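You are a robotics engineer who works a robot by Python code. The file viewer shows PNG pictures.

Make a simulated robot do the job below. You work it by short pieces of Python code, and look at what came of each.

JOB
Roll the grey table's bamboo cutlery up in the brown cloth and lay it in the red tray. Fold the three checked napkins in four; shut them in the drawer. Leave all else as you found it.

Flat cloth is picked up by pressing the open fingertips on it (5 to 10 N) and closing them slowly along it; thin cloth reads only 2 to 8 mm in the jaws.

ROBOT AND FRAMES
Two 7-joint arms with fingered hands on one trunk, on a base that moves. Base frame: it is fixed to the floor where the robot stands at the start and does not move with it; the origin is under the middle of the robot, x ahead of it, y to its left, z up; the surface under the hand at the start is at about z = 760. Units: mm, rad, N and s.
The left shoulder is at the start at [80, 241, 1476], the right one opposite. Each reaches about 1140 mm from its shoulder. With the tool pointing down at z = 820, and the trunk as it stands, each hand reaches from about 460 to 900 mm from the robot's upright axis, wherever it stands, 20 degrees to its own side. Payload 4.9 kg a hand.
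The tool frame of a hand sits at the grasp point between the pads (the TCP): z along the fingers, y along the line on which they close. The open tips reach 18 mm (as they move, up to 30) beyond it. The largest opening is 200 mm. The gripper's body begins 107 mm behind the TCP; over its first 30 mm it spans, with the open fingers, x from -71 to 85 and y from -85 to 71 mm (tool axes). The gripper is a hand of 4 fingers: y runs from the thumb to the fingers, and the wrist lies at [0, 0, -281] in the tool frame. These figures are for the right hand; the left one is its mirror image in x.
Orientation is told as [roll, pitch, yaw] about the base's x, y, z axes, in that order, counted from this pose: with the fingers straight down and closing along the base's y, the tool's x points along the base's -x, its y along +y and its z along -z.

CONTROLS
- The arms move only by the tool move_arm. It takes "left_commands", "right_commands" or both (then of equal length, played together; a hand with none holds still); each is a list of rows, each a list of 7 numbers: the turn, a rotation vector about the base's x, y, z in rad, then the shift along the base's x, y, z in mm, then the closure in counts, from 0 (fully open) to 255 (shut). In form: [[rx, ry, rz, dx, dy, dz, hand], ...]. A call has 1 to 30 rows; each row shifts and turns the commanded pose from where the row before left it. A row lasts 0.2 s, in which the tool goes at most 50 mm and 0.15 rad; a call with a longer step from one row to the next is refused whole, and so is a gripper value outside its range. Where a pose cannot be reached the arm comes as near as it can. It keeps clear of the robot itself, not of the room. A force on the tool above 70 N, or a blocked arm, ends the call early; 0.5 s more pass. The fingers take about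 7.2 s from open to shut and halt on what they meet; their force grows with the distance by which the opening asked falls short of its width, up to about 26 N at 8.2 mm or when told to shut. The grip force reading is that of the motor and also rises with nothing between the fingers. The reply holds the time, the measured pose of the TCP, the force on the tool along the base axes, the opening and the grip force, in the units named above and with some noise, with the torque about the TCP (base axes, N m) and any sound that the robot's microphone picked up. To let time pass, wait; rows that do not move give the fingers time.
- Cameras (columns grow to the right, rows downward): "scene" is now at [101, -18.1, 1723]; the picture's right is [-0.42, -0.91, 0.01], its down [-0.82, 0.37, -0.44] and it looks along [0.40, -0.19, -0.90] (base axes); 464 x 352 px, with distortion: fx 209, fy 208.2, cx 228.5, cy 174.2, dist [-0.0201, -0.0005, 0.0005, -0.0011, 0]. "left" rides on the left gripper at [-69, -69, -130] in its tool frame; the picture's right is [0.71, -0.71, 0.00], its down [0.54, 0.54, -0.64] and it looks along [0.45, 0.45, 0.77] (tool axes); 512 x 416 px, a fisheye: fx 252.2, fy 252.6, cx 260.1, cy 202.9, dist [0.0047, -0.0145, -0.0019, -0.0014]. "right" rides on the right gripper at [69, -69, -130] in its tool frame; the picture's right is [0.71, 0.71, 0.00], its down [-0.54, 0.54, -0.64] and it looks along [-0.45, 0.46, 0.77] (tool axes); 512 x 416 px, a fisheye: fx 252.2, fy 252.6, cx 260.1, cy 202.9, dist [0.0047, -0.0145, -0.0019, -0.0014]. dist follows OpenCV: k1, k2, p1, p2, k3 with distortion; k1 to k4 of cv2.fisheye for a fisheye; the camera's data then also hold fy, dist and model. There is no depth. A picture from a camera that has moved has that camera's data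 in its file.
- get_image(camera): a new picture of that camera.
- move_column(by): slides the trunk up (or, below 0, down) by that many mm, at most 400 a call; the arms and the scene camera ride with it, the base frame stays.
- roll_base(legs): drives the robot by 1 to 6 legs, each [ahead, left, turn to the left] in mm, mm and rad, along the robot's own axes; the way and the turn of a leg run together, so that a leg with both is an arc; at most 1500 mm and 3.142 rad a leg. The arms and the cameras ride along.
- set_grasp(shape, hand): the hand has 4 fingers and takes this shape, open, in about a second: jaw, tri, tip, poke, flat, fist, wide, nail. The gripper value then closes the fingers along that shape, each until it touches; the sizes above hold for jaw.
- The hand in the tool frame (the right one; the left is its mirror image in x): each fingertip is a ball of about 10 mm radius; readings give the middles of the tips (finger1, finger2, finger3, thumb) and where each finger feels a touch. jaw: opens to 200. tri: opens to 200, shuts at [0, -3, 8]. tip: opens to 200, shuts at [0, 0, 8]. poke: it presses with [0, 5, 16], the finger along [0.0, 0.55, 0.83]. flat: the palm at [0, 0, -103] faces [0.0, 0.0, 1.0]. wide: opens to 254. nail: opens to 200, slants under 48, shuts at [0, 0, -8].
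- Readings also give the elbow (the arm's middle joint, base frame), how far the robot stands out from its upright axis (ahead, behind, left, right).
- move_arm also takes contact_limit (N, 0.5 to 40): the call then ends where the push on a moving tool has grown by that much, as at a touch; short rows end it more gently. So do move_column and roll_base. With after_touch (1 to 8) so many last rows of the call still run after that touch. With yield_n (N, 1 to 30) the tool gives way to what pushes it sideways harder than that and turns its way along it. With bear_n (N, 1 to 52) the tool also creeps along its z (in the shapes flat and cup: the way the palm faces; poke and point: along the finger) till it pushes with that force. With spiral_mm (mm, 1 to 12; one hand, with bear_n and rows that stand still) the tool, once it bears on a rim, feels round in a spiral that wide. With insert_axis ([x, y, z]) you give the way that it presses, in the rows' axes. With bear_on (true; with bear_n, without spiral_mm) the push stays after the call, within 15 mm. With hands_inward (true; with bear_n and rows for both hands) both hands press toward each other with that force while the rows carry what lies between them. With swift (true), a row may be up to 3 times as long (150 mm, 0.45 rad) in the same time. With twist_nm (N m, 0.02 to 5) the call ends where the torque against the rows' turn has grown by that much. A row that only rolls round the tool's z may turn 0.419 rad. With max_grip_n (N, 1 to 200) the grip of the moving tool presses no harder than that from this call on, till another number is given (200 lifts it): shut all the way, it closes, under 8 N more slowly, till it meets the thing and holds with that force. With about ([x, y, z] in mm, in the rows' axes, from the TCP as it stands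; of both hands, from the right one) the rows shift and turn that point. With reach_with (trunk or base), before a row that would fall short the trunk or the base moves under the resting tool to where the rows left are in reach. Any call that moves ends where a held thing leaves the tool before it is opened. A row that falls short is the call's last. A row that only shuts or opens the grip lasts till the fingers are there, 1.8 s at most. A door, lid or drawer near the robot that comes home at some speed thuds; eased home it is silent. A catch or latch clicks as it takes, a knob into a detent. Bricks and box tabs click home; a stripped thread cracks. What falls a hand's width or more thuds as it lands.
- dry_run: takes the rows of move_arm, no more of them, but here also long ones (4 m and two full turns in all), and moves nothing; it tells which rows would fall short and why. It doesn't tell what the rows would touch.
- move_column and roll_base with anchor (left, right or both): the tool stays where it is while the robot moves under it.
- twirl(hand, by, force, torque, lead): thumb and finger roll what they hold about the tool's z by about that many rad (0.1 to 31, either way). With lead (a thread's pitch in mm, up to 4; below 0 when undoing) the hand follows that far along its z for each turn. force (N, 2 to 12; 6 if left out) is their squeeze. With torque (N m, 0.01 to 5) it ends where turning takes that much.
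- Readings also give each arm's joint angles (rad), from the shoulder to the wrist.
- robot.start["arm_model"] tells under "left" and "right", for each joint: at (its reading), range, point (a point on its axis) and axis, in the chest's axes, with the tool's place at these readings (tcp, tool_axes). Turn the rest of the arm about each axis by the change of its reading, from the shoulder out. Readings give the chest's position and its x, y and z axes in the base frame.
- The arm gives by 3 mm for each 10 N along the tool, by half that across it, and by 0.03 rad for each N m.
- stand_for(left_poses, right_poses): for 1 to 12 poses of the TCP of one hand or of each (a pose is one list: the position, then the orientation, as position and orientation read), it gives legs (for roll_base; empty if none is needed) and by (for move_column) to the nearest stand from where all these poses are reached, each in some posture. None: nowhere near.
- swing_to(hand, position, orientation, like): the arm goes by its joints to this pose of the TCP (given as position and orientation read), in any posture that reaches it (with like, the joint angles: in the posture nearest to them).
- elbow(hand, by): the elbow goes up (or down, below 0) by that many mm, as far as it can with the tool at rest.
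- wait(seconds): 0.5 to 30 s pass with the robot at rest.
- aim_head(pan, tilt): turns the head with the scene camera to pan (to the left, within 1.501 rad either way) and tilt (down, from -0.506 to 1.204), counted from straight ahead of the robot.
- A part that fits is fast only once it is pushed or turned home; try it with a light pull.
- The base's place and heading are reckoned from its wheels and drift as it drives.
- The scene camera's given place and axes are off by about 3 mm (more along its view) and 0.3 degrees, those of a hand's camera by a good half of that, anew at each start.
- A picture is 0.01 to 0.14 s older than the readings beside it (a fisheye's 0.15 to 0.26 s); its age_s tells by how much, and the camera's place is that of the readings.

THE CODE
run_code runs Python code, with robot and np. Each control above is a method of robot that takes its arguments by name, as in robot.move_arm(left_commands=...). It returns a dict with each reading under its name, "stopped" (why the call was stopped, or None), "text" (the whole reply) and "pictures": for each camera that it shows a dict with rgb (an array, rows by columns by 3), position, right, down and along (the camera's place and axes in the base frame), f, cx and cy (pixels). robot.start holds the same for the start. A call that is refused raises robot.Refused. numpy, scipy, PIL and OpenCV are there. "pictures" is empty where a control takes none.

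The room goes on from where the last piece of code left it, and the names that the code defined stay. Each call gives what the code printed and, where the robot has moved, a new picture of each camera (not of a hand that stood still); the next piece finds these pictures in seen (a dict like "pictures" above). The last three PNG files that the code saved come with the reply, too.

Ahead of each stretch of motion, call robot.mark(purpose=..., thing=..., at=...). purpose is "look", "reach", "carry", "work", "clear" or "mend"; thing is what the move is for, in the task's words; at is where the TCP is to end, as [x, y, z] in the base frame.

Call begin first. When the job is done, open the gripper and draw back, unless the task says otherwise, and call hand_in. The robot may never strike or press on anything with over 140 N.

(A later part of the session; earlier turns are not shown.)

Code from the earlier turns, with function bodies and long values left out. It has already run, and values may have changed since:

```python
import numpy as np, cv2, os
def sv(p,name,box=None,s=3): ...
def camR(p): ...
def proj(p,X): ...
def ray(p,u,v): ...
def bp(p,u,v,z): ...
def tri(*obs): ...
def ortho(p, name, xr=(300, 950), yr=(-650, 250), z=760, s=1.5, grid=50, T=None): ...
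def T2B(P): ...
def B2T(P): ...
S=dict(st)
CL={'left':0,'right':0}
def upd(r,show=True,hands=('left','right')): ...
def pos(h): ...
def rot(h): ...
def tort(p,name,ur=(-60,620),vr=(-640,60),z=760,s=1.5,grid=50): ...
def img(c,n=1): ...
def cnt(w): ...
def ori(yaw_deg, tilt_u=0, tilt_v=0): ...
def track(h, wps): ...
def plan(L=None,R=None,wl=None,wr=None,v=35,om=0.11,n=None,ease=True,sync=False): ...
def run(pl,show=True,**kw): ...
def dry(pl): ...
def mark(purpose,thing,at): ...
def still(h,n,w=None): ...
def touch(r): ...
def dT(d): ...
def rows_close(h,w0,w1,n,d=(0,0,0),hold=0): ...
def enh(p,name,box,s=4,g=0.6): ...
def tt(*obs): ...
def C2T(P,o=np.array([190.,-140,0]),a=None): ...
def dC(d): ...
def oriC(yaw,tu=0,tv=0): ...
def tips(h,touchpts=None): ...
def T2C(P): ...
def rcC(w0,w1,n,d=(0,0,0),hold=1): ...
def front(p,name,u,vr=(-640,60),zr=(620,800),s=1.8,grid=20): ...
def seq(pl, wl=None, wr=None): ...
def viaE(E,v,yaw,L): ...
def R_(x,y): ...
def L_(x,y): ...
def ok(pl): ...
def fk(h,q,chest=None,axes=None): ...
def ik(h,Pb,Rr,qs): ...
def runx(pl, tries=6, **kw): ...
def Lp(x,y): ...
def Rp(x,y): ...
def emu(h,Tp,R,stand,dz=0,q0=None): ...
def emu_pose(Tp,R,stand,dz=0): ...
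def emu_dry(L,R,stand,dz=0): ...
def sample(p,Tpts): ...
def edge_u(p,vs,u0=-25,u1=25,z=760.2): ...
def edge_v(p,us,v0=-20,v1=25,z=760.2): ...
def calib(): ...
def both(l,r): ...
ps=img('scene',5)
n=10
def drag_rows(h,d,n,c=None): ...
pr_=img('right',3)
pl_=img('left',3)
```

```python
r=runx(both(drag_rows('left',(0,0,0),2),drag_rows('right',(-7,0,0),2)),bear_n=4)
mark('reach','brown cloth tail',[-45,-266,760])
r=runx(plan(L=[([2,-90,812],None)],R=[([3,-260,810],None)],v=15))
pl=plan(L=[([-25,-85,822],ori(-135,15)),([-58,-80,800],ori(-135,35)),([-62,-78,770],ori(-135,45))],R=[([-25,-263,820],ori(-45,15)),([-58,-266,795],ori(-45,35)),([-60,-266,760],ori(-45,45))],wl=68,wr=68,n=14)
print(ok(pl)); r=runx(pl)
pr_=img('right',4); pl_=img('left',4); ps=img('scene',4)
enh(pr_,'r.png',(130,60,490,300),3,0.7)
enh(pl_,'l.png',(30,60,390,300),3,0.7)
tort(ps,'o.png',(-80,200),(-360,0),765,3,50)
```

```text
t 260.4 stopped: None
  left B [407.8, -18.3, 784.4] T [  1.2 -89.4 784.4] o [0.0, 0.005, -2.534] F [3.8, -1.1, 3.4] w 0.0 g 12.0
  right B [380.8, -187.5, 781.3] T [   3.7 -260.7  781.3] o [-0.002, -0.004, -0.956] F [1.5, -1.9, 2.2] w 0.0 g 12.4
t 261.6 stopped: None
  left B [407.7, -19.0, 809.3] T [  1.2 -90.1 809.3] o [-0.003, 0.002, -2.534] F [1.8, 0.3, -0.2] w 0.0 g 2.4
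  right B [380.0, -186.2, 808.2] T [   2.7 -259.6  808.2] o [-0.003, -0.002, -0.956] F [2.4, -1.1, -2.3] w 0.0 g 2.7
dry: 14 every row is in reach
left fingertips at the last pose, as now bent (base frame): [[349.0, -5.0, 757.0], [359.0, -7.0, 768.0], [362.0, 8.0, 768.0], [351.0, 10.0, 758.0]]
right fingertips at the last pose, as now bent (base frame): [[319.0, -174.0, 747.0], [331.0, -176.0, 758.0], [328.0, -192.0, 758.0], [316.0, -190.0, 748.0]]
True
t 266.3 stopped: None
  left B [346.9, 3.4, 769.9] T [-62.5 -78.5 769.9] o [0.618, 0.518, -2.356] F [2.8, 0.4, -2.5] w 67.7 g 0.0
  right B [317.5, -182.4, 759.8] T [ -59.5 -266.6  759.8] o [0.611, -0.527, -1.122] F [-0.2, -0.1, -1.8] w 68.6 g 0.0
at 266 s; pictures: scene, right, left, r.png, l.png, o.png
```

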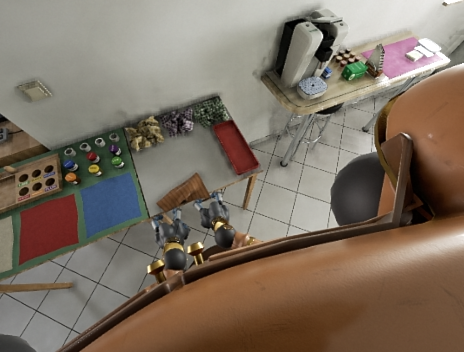

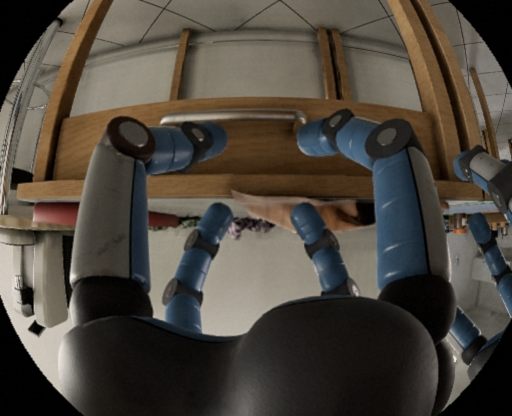

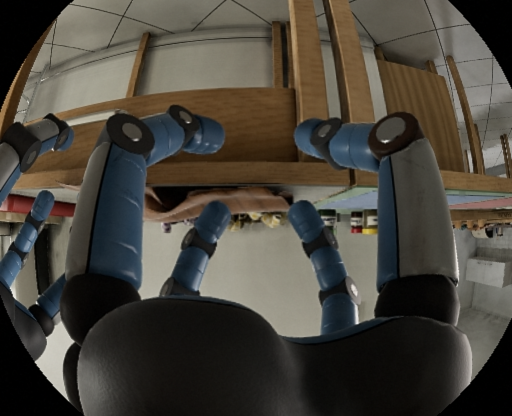

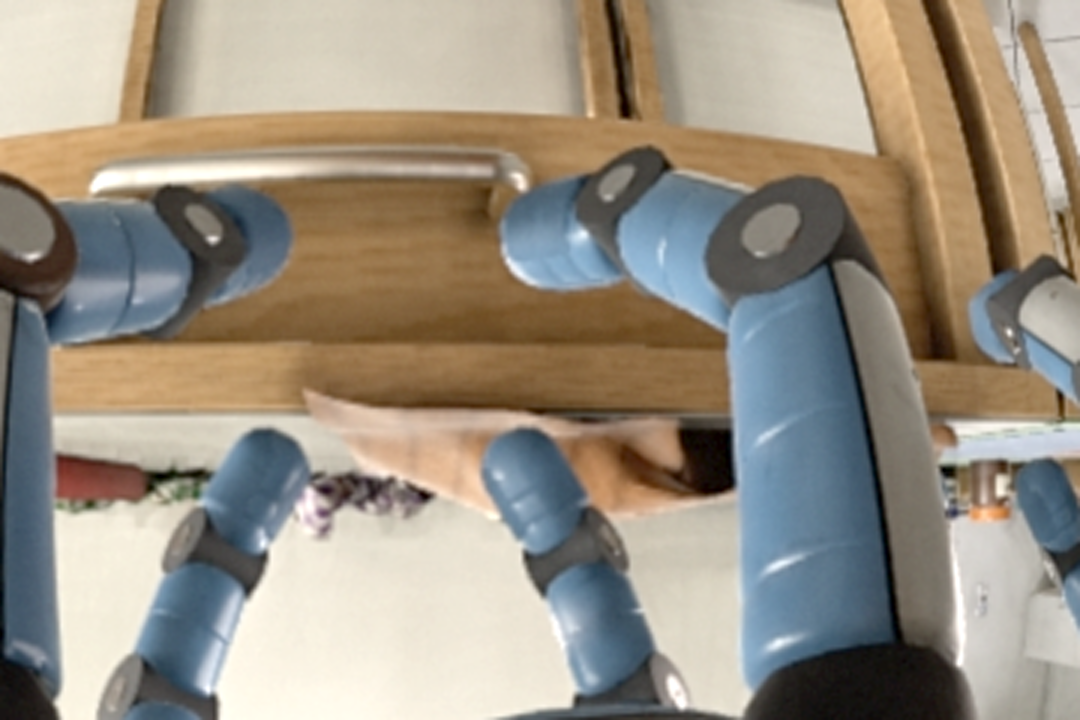

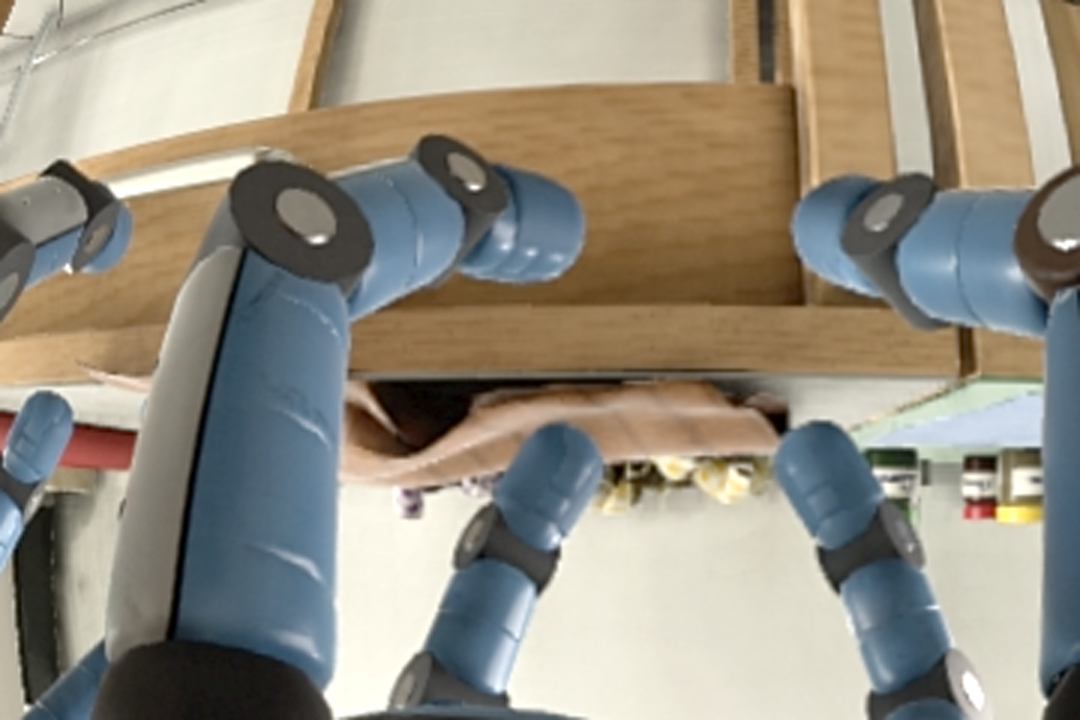

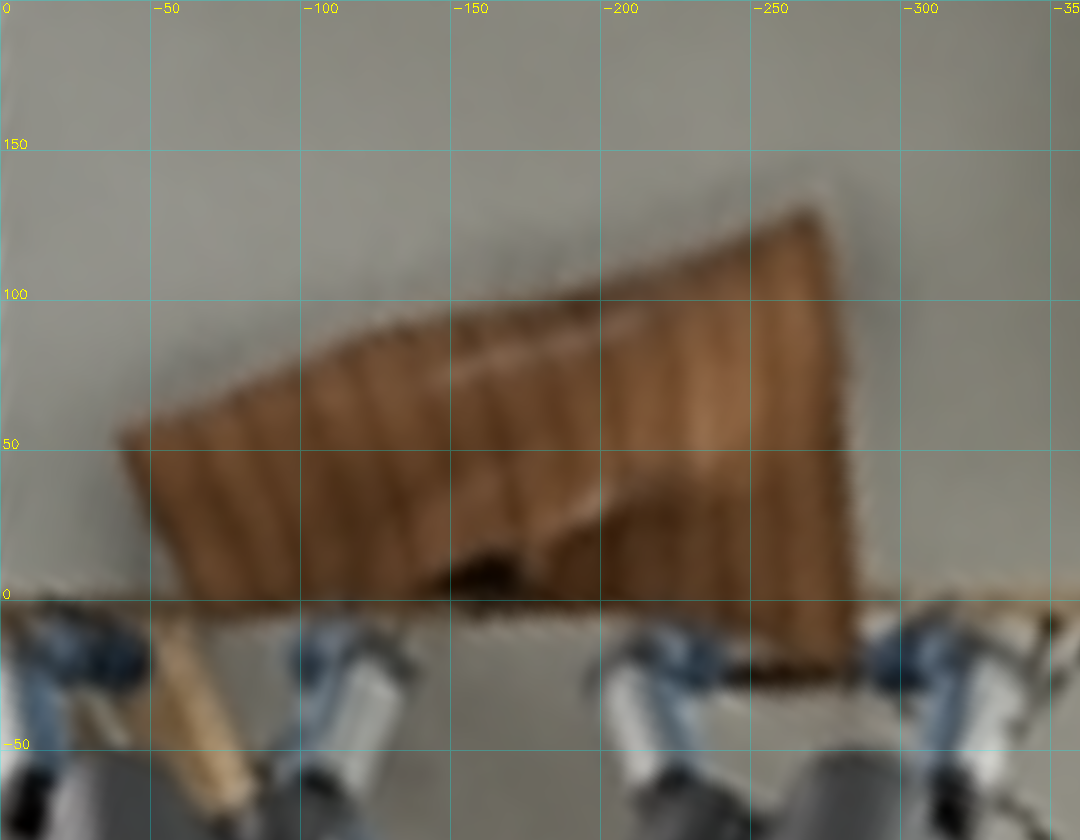

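```python
EU=-5.5
def edge_grasp(hs,tilt=45,du=0,dz=0):
    """hs: dict hand->v"""
    def P(u,z,w,n=None,v_=15):
        kw={}
        for h,v in hs.items():
            kw['L' if h=='left' else 'R']=[([u+EU+4+du,v,z+dz],None)]
            kw['wl' if h=='left' else 'wr']=w
        return plan(v=v_,n=n,**kw)
    r=runx(P(-0.5,759.5,68,n=5),show=False)
    pl=P(-9.5,786,30,n=7)
    for k in pl:
        for i,row in enumerate(pl[k]): row[-1]=cnt(68+(30-68)*(i+1)/7)
    r=runx(pl,show=False,max_grip_n=12)
    pl=P(-9,783.5,0,n=6)
    for k in pl:
        for i,row in enumerate(pl[k]): row[-1]=cnt(max(0,30-30*(i+1)/5))
    return runx(pl,max_grip_n=12)
mark('reach','brown cloth tail',[-10,-266,783])
r=edge_grasp({'right':-266})
mark('work','brown cloth tail',[-28,-268,835])
r=runx(plan(R=[([-28,-268,835],None)],v=12))
pr_=img('right',4); pl_=img('left',4); ps=img('scene',4)
enh(pr_,'r.png',(130,60,490,300),3,0.7)
enh(pl_,'l.png',(30,60,390,300),3,0.7)
tort(ps,'o.png',(-80,200),(-360,0),765,3,50)
```

```text
Traceback (most recent call last):
  File "code88", line 20, in <module>
    r=edge_grasp({'right':-266})
  File "code88", line 10, in edge_grasp
    r=runx(P(-0.5,759.5,68,n=5),show=False)
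  File "code63", line 6, in runx
    r=run(pl,show=False,**kw)
TypeError: run() got multiple values for keyword argument 'show'
at 266 s; pictures: none, as the robot has not moved
```

```python
def edge_grasp(hs,du=0,dz=0):
    def P(u,z,w,n=None,v_=15):
        kw={}
        for h,v in hs.items():
            kw['L' if h=='left' else 'R']=[([u+EU+4+du,v,z+dz],None)]
            kw['wl' if h=='left' else 'wr']=w
        return plan(v=v_,n=n,**kw)
    r=runx(P(-0.5,759.5,68,n=5))
    pl=P(-9.5,786,30,n=7)
    for k in pl:
        for i,row in enumerate(pl[k]): row[-1]=cnt(68+(30-68)*(i+1)/len(pl[k]))
    r=runx(pl,max_grip_n=12)
    pl=P(-9,783.5,0,n=6)
    for k in pl:
        for i,row in enumerate(pl[k]): row[-1]=cnt(30-30*(i+1)/5) if i<4 else 255
    return runx(pl,max_grip_n=12)
mark('reach','brown cloth tail',[-10,-266,783])
r=edge_grasp({'right':-266})
mark('work','brown cloth tail',[-28,-268,835])
r=runx(plan(R=[([-28,-268,835],None)],v=12))
pr_=img('right',4); pl_=img('left',4); ps=img('scene',4)
enh(pr_,'r.png',(130,60,490,300),3,0.7)
enh(pl_,'l.png',(30,60,390,300),3,0.7)
tort(ps,'o.png',(-80,200),(-360,0),765,3,50)
```

```text
t 267.8 stopped: None
  right B [373.7, -191.9, 759.6] T [  -2.5 -266.3  759.6] o [0.611, -0.525, -1.122] F [1.3, -0.8, -1.2] w 68.6 g 0.0
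t 269.6 stopped: None
  right B [365.1, -189.5, 786.1] T [ -11.4 -265.4  786.1] o [0.611, -0.527, -1.122] F [1.2, -0.7, -1.4] w 34.6 g 11.8
t 271.2 stopped: None
  right B [366.5, -190.8, 783.3] T [  -9.8 -266.5  783.3] o [0.611, -0.527, -1.122] F [1.2, -1.0, -1.6] w 25.1 g 12.1
t 273.1 stopped: None
  right B [348.5, -188.6, 835.5] T [ -27.9 -267.4  835.5] o [0.611, -0.525, -1.122] F [1.0, -0.9, -0.1] w 20.5 g 11.9
at 273 s; pictures: scene, right, r.png, l.png, o.png
```

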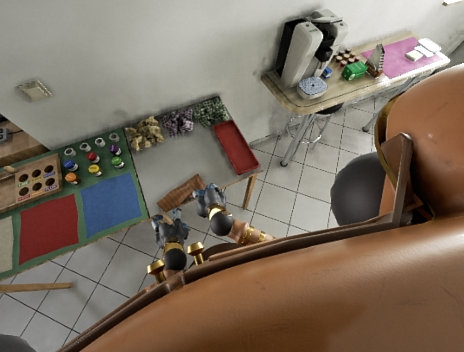

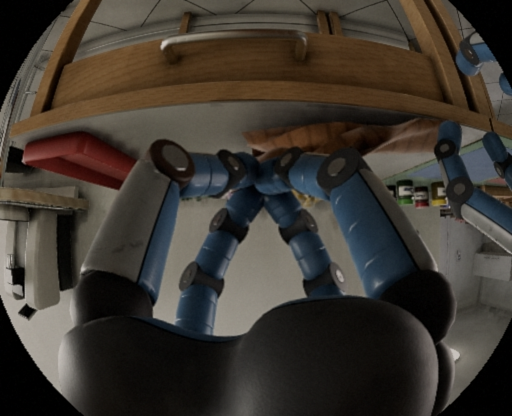

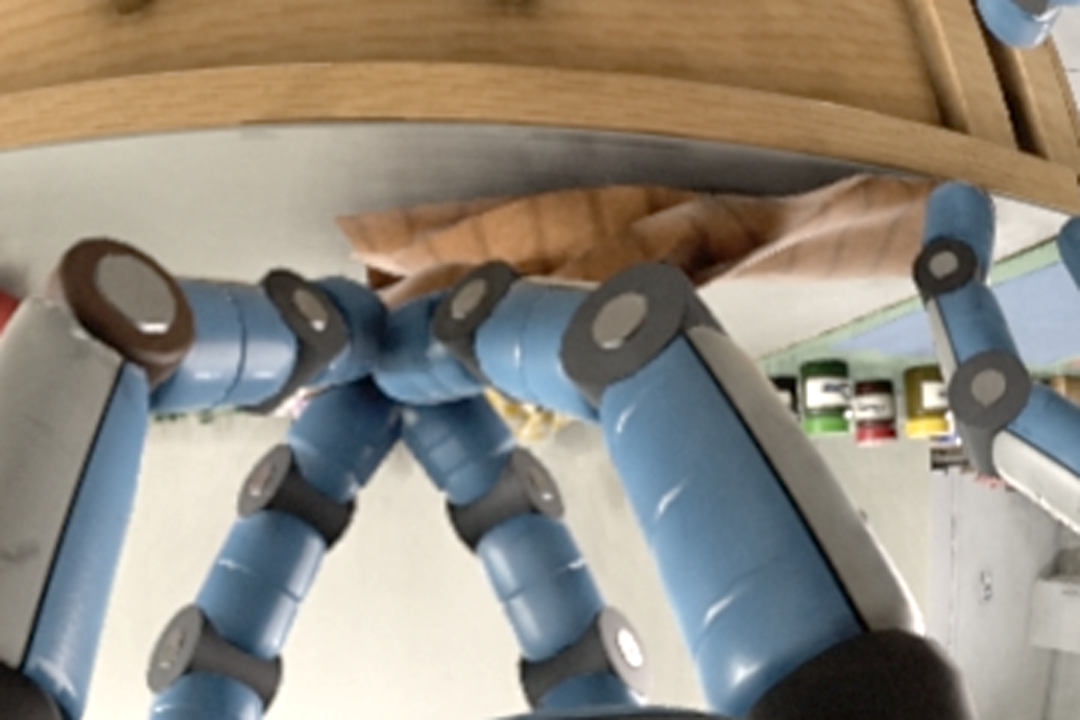

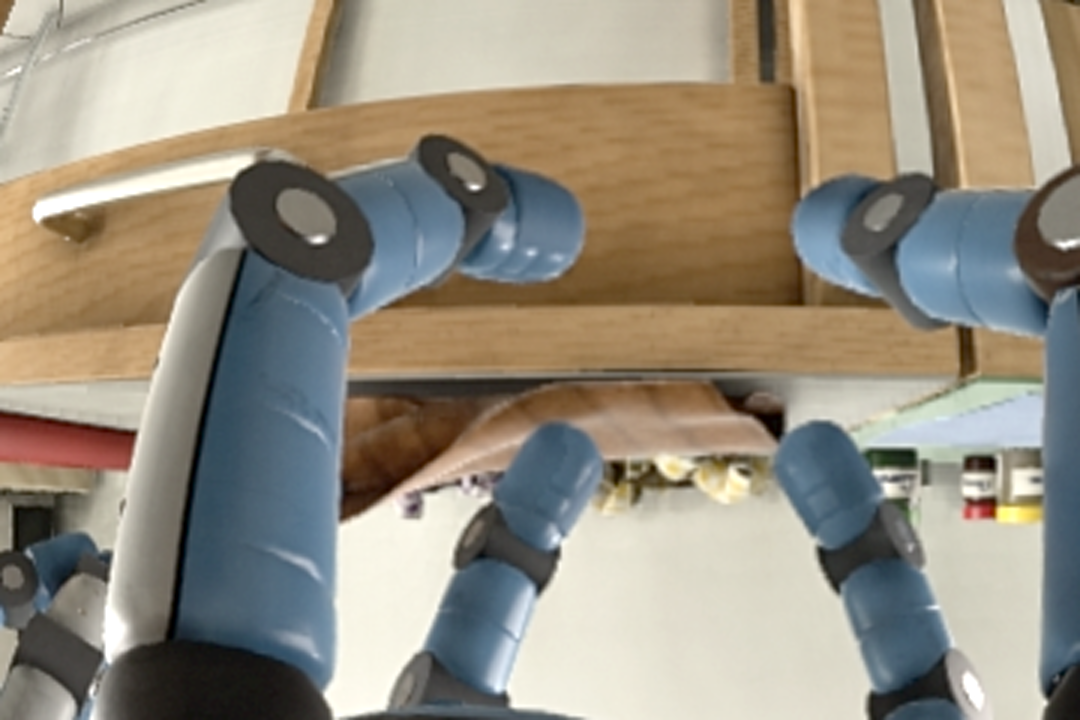

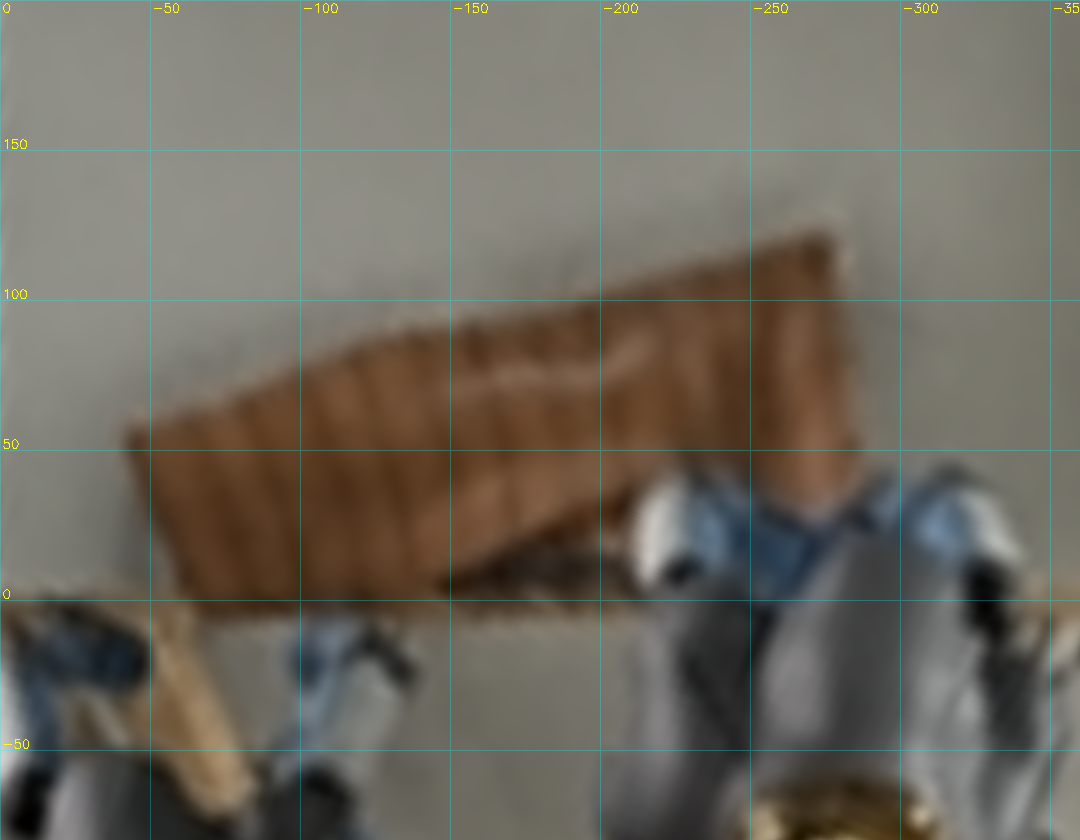

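```python
r=runx(plan(R=[([-42,-274,872],None)],v=10))
pr_=img('right',4); pl_=img('left',4); ps=img('scene',4)
enh(pr_,'r.png',(130,60,490,300),3,0.7)
enh(pl_,'l.png',(30,60,390,300),3,0.7)
tort(ps,'o.png',(-80,200),(-360,0),765,3,50)
```

```text
t 274.6 stopped: None
  right B [332.9, -192.6, 871.8] T [ -42.6 -274.   871.8] o [0.613, -0.525, -1.122] F [1.2, -1.9, -1.6] w 20.1 g 12.3
at 275 s; pictures: scene, right, r.png, l.png, o.png
```

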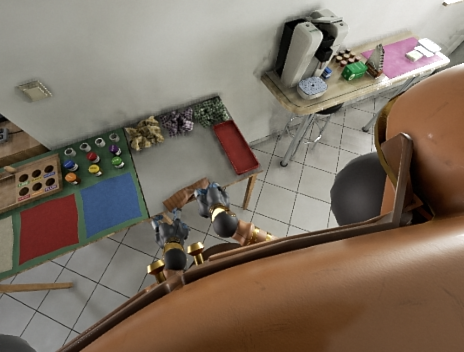

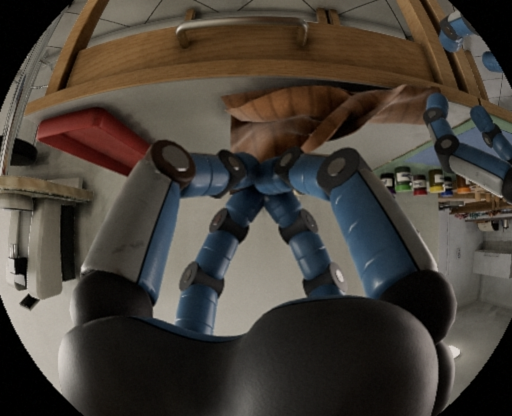

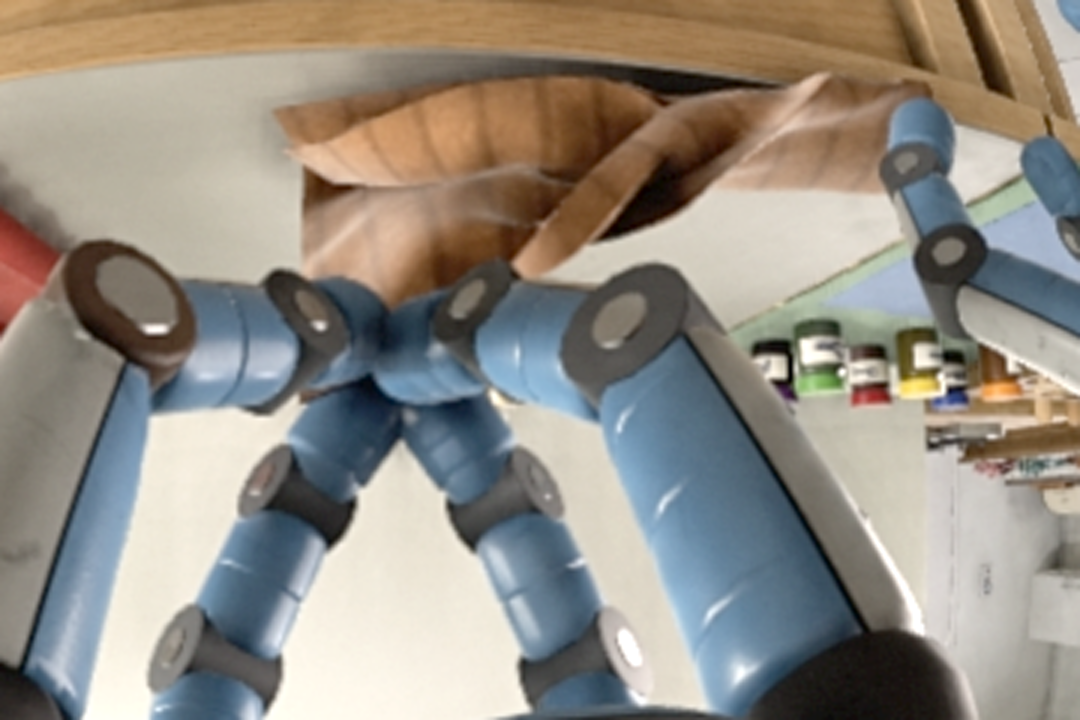

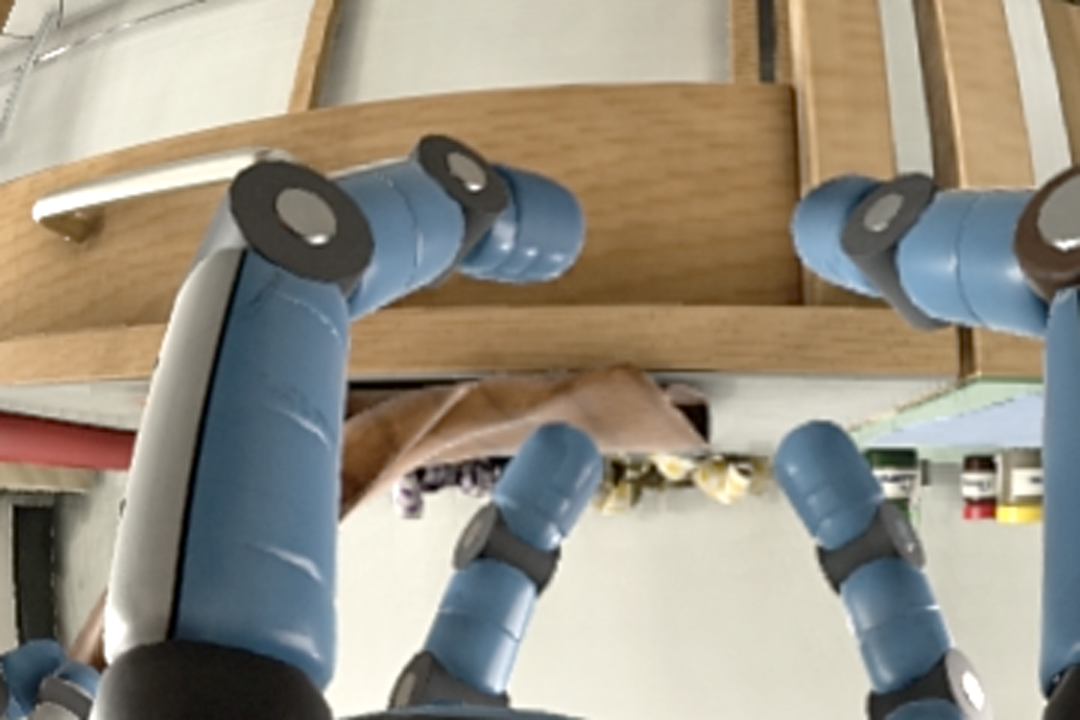

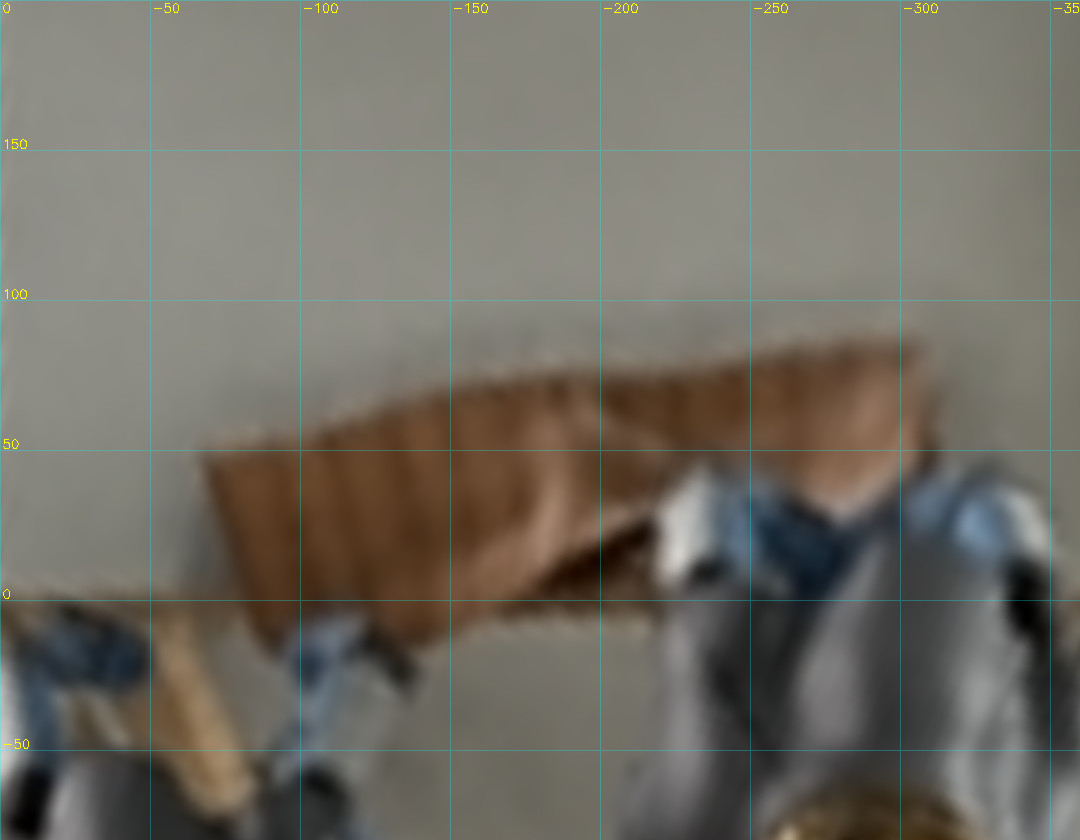

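```python
print(tt((pl_,240,182.3),(pr_,438.3,88.3)))
print(tt((pl_,221,183),(pr_,405,85)))
print(tt((pl_,266,209),(pr_,430,123)))
enh(pl_,'l.png',(130,160,290,240),7,0.6)
enh(pr_,'r.png',(300,60,460,160),7,0.6)
enh(ps,'s.png',(150,165,230,225),13,0.7)
```

```text
(array([-23.5, -94.2, 759.9]), array([1.5, 1.5]))
(array([   4.8, -116.7,  751.2]), array([3.5, 3.5]))
(array([ 29. , -72.4, 777.2]), array([0.8, 0.8]))
at 275 s; pictures: l.png, r.png, s.png
```

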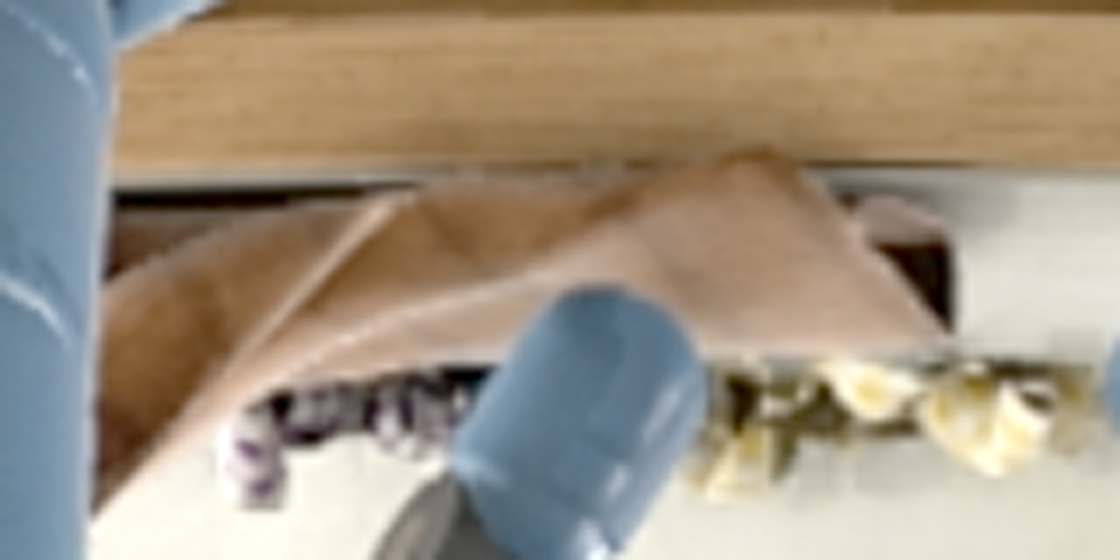

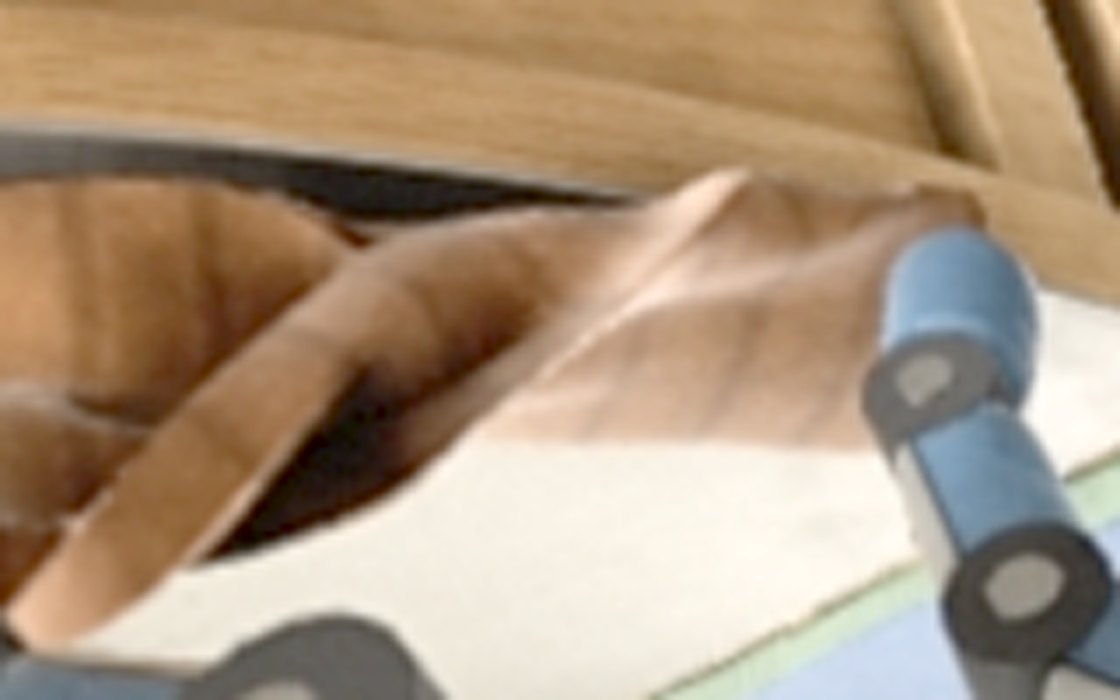

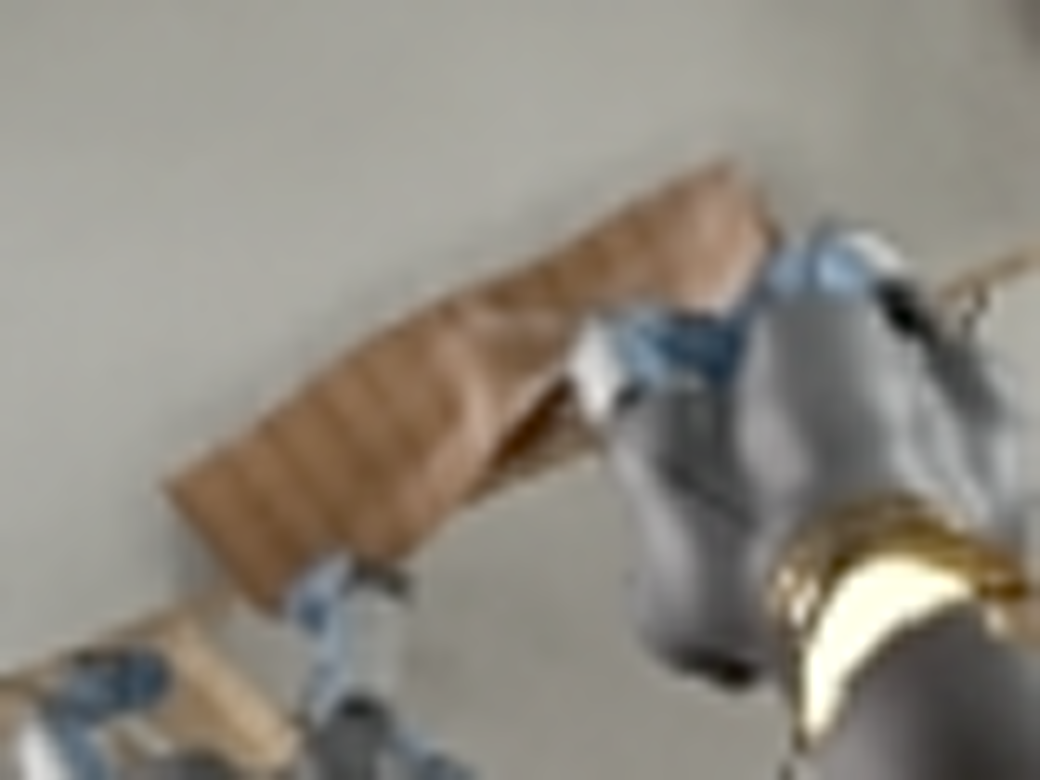

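```python
mark('reach','brown cloth tail',[-16,-110,778])
r=runx(plan(L=[([-45,-108,772],None),([0,-110,773],None)],wl=88,v=14))
pl=plan(L=[([-12,-110,779],None)],wl=30,n=11,ease=False)
for i,row in enumerate(pl['left_commands']): row[-1]=cnt(88+(30-88)*(i+1)/11)
r=runx(pl,max_grip_n=12)
pl=plan(L=[([-16,-110,779],None)],wl=0,n=6)
for i,row in enumerate(pl['left_commands']): row[-1]=cnt(30-30*(i+1)/5) if i<4 else 255
r=runx(pl,max_grip_n=12)
mark('work','brown cloth tail',[0,-108,825])
r=runx(plan(L=[([-5,-108,822],None)],R=[([-15,-280,868],None)],v=12))
pr_=img('right',4); pl_=img('left',4); ps=img('scene',4)
enh(pr_,'r.png',(130,40,490,280),3,0.7)
enh(pl_,'l.png',(30,40,390,280),3,0.7)
tort(ps,'o.png',(-80,200),(-360,0),765,3,50)
```

```text
t 276.6 stopped: None
  left B [404.3, -38.3, 773.1] T [   1.2 -109.7  773.1] o [0.616, 0.525, -2.358] F [1.6, 0.7, -1.8] w 86.8 g 0.1
t 279.3 stopped: None
  left B [391.2, -35.8, 778.7] T [ -12.1 -109.5  778.7] o [0.616, 0.525, -2.358] F [1.5, -0.9, -1.0] w 37.0 g 12.0
t 281.3 stopped: None
  left B [386.3, -35.9, 779.1] T [ -16.9 -110.5  779.1] o [0.618, 0.525, -2.358] F [1.7, -0.1, -0.2] w 24.4 g 11.8
t 282.9 stopped: None
  left B [398.5, -35.5, 821.9] T [  -5.  -108.   821.9] o [0.616, 0.523, -2.358] F [2.0, -1.9, -1.5] w 22.1 g 11.5
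  right B [359.3, -203.8, 867.9] T [ -14.6 -280.5  867.9] o [0.611, -0.527, -1.122] F [2.4, -0.2, -0.2] w 20.1 g 12.1
at 283 s; pictures: scene, right, left, r.png, l.png, o.png
```

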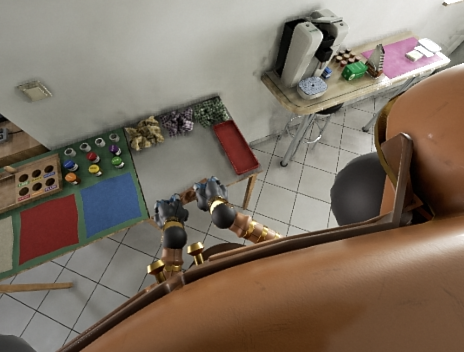

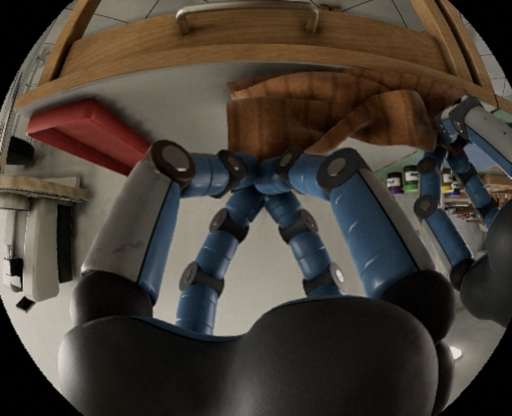

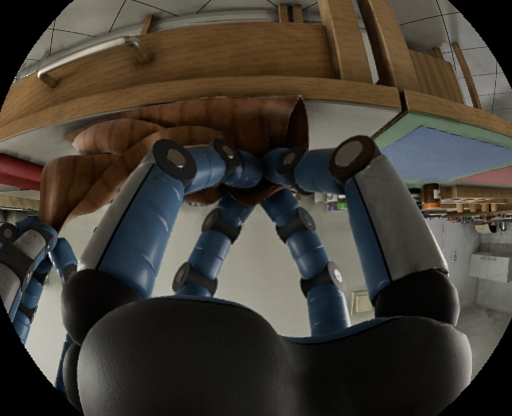

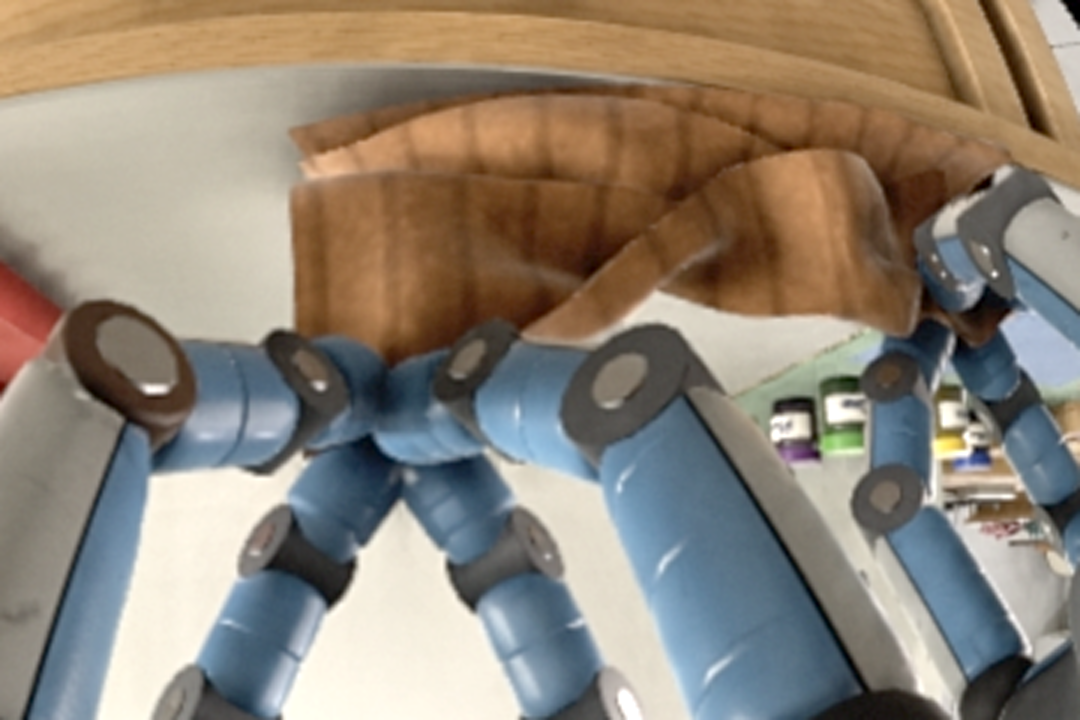

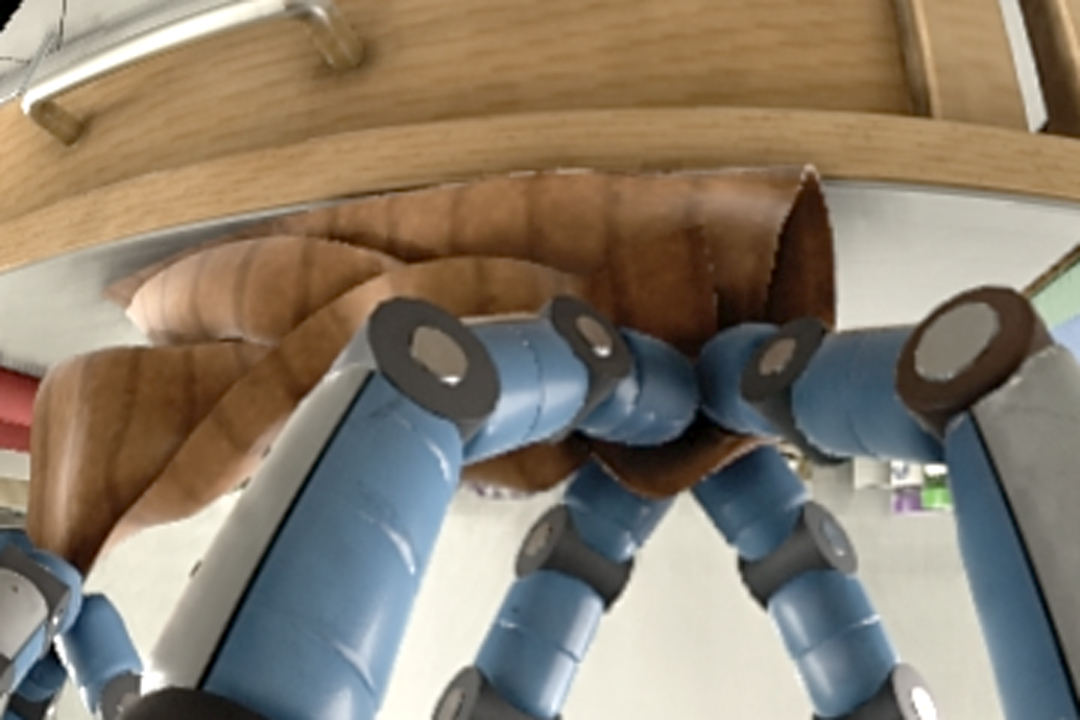

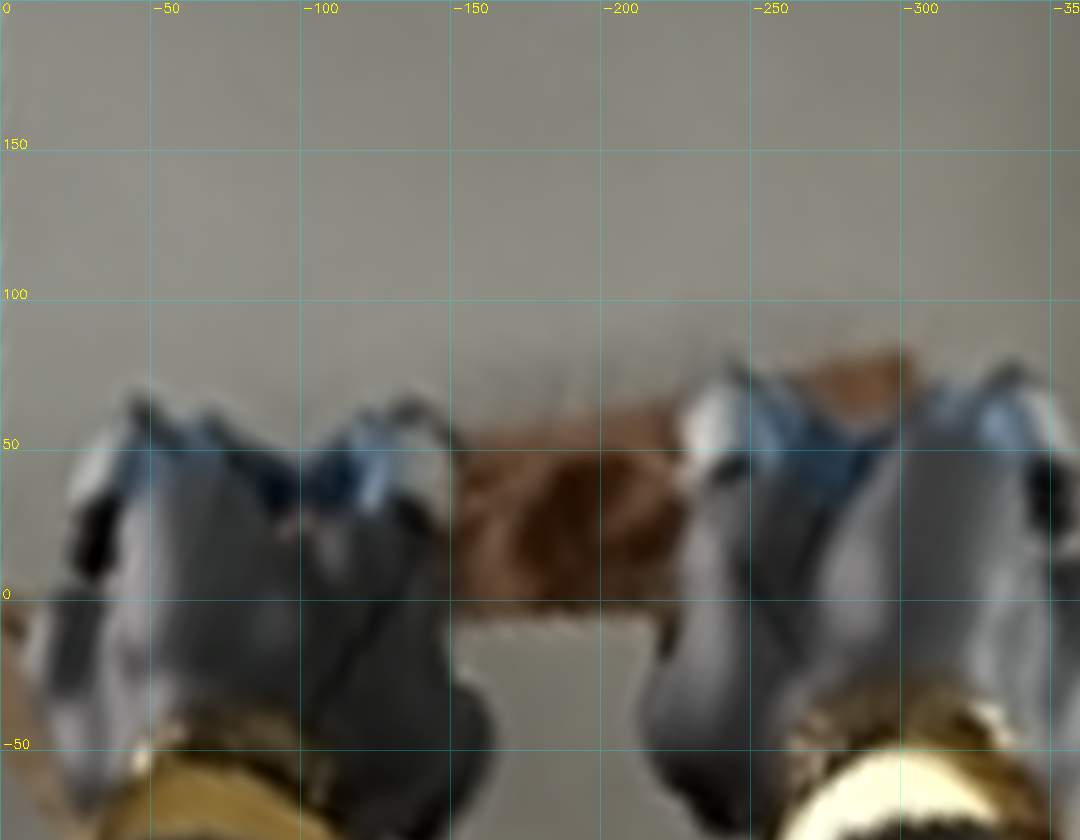

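```python
mark('work','brown cloth',[120,-295,930])
pl=plan(L=[([40,-100,850],ori(-135,38)),([90,-94,872],ori(-135,30)),([125,-92,900],ori(-135,22))],R=[([40,-286,884],ori(-45,38)),([90,-293,902],ori(-45,30)),([125,-296,927],ori(-45,22))],v=14,sync=True)
print(ok(pl)); r=runx(pl)
pr_=img('right',4); pl_=img('left',4); ps=img('scene',4)
enh(pr_,'r.png',(130,0,490,260),3,0.7)
enh(pl_,'l.png',(30,0,390,260),3,0.7)
tort(pl_,'o.png',(-60,200),(-360,0),765,3,50)
```

```text
dry: 14 every row is in reach
left fingertips at the last pose, as now bent (base frame): [[521.0, -49.0, 894.0], [538.0, -54.0, 900.0], [540.0, -35.0, 900.0], [523.0, -30.0, 891.0]]
right fingertips at the last pose, as now bent (base frame): [[489.0, -238.0, 923.0], [505.0, -235.0, 927.0], [501.0, -251.0, 927.0], [484.0, -252.0, 918.0]]
True
t 286.2 stopped: None
  left B [529.6, -42.3, 899.6] T [125.3 -92.1 899.6] o [0.276, 0.267, -2.492] F [3.0, 0.3, -1.7] w 22.1 g 12.0
  right B [493.9, -243.0, 927.2] T [ 124.7 -296.   927.2] o [0.283, -0.264, -1.002] F [2.1, -1.3, -1.9] w 20.1 g 12.3
at 287 s; pictures: scene, right, left, r.png, l.png, o.png
```

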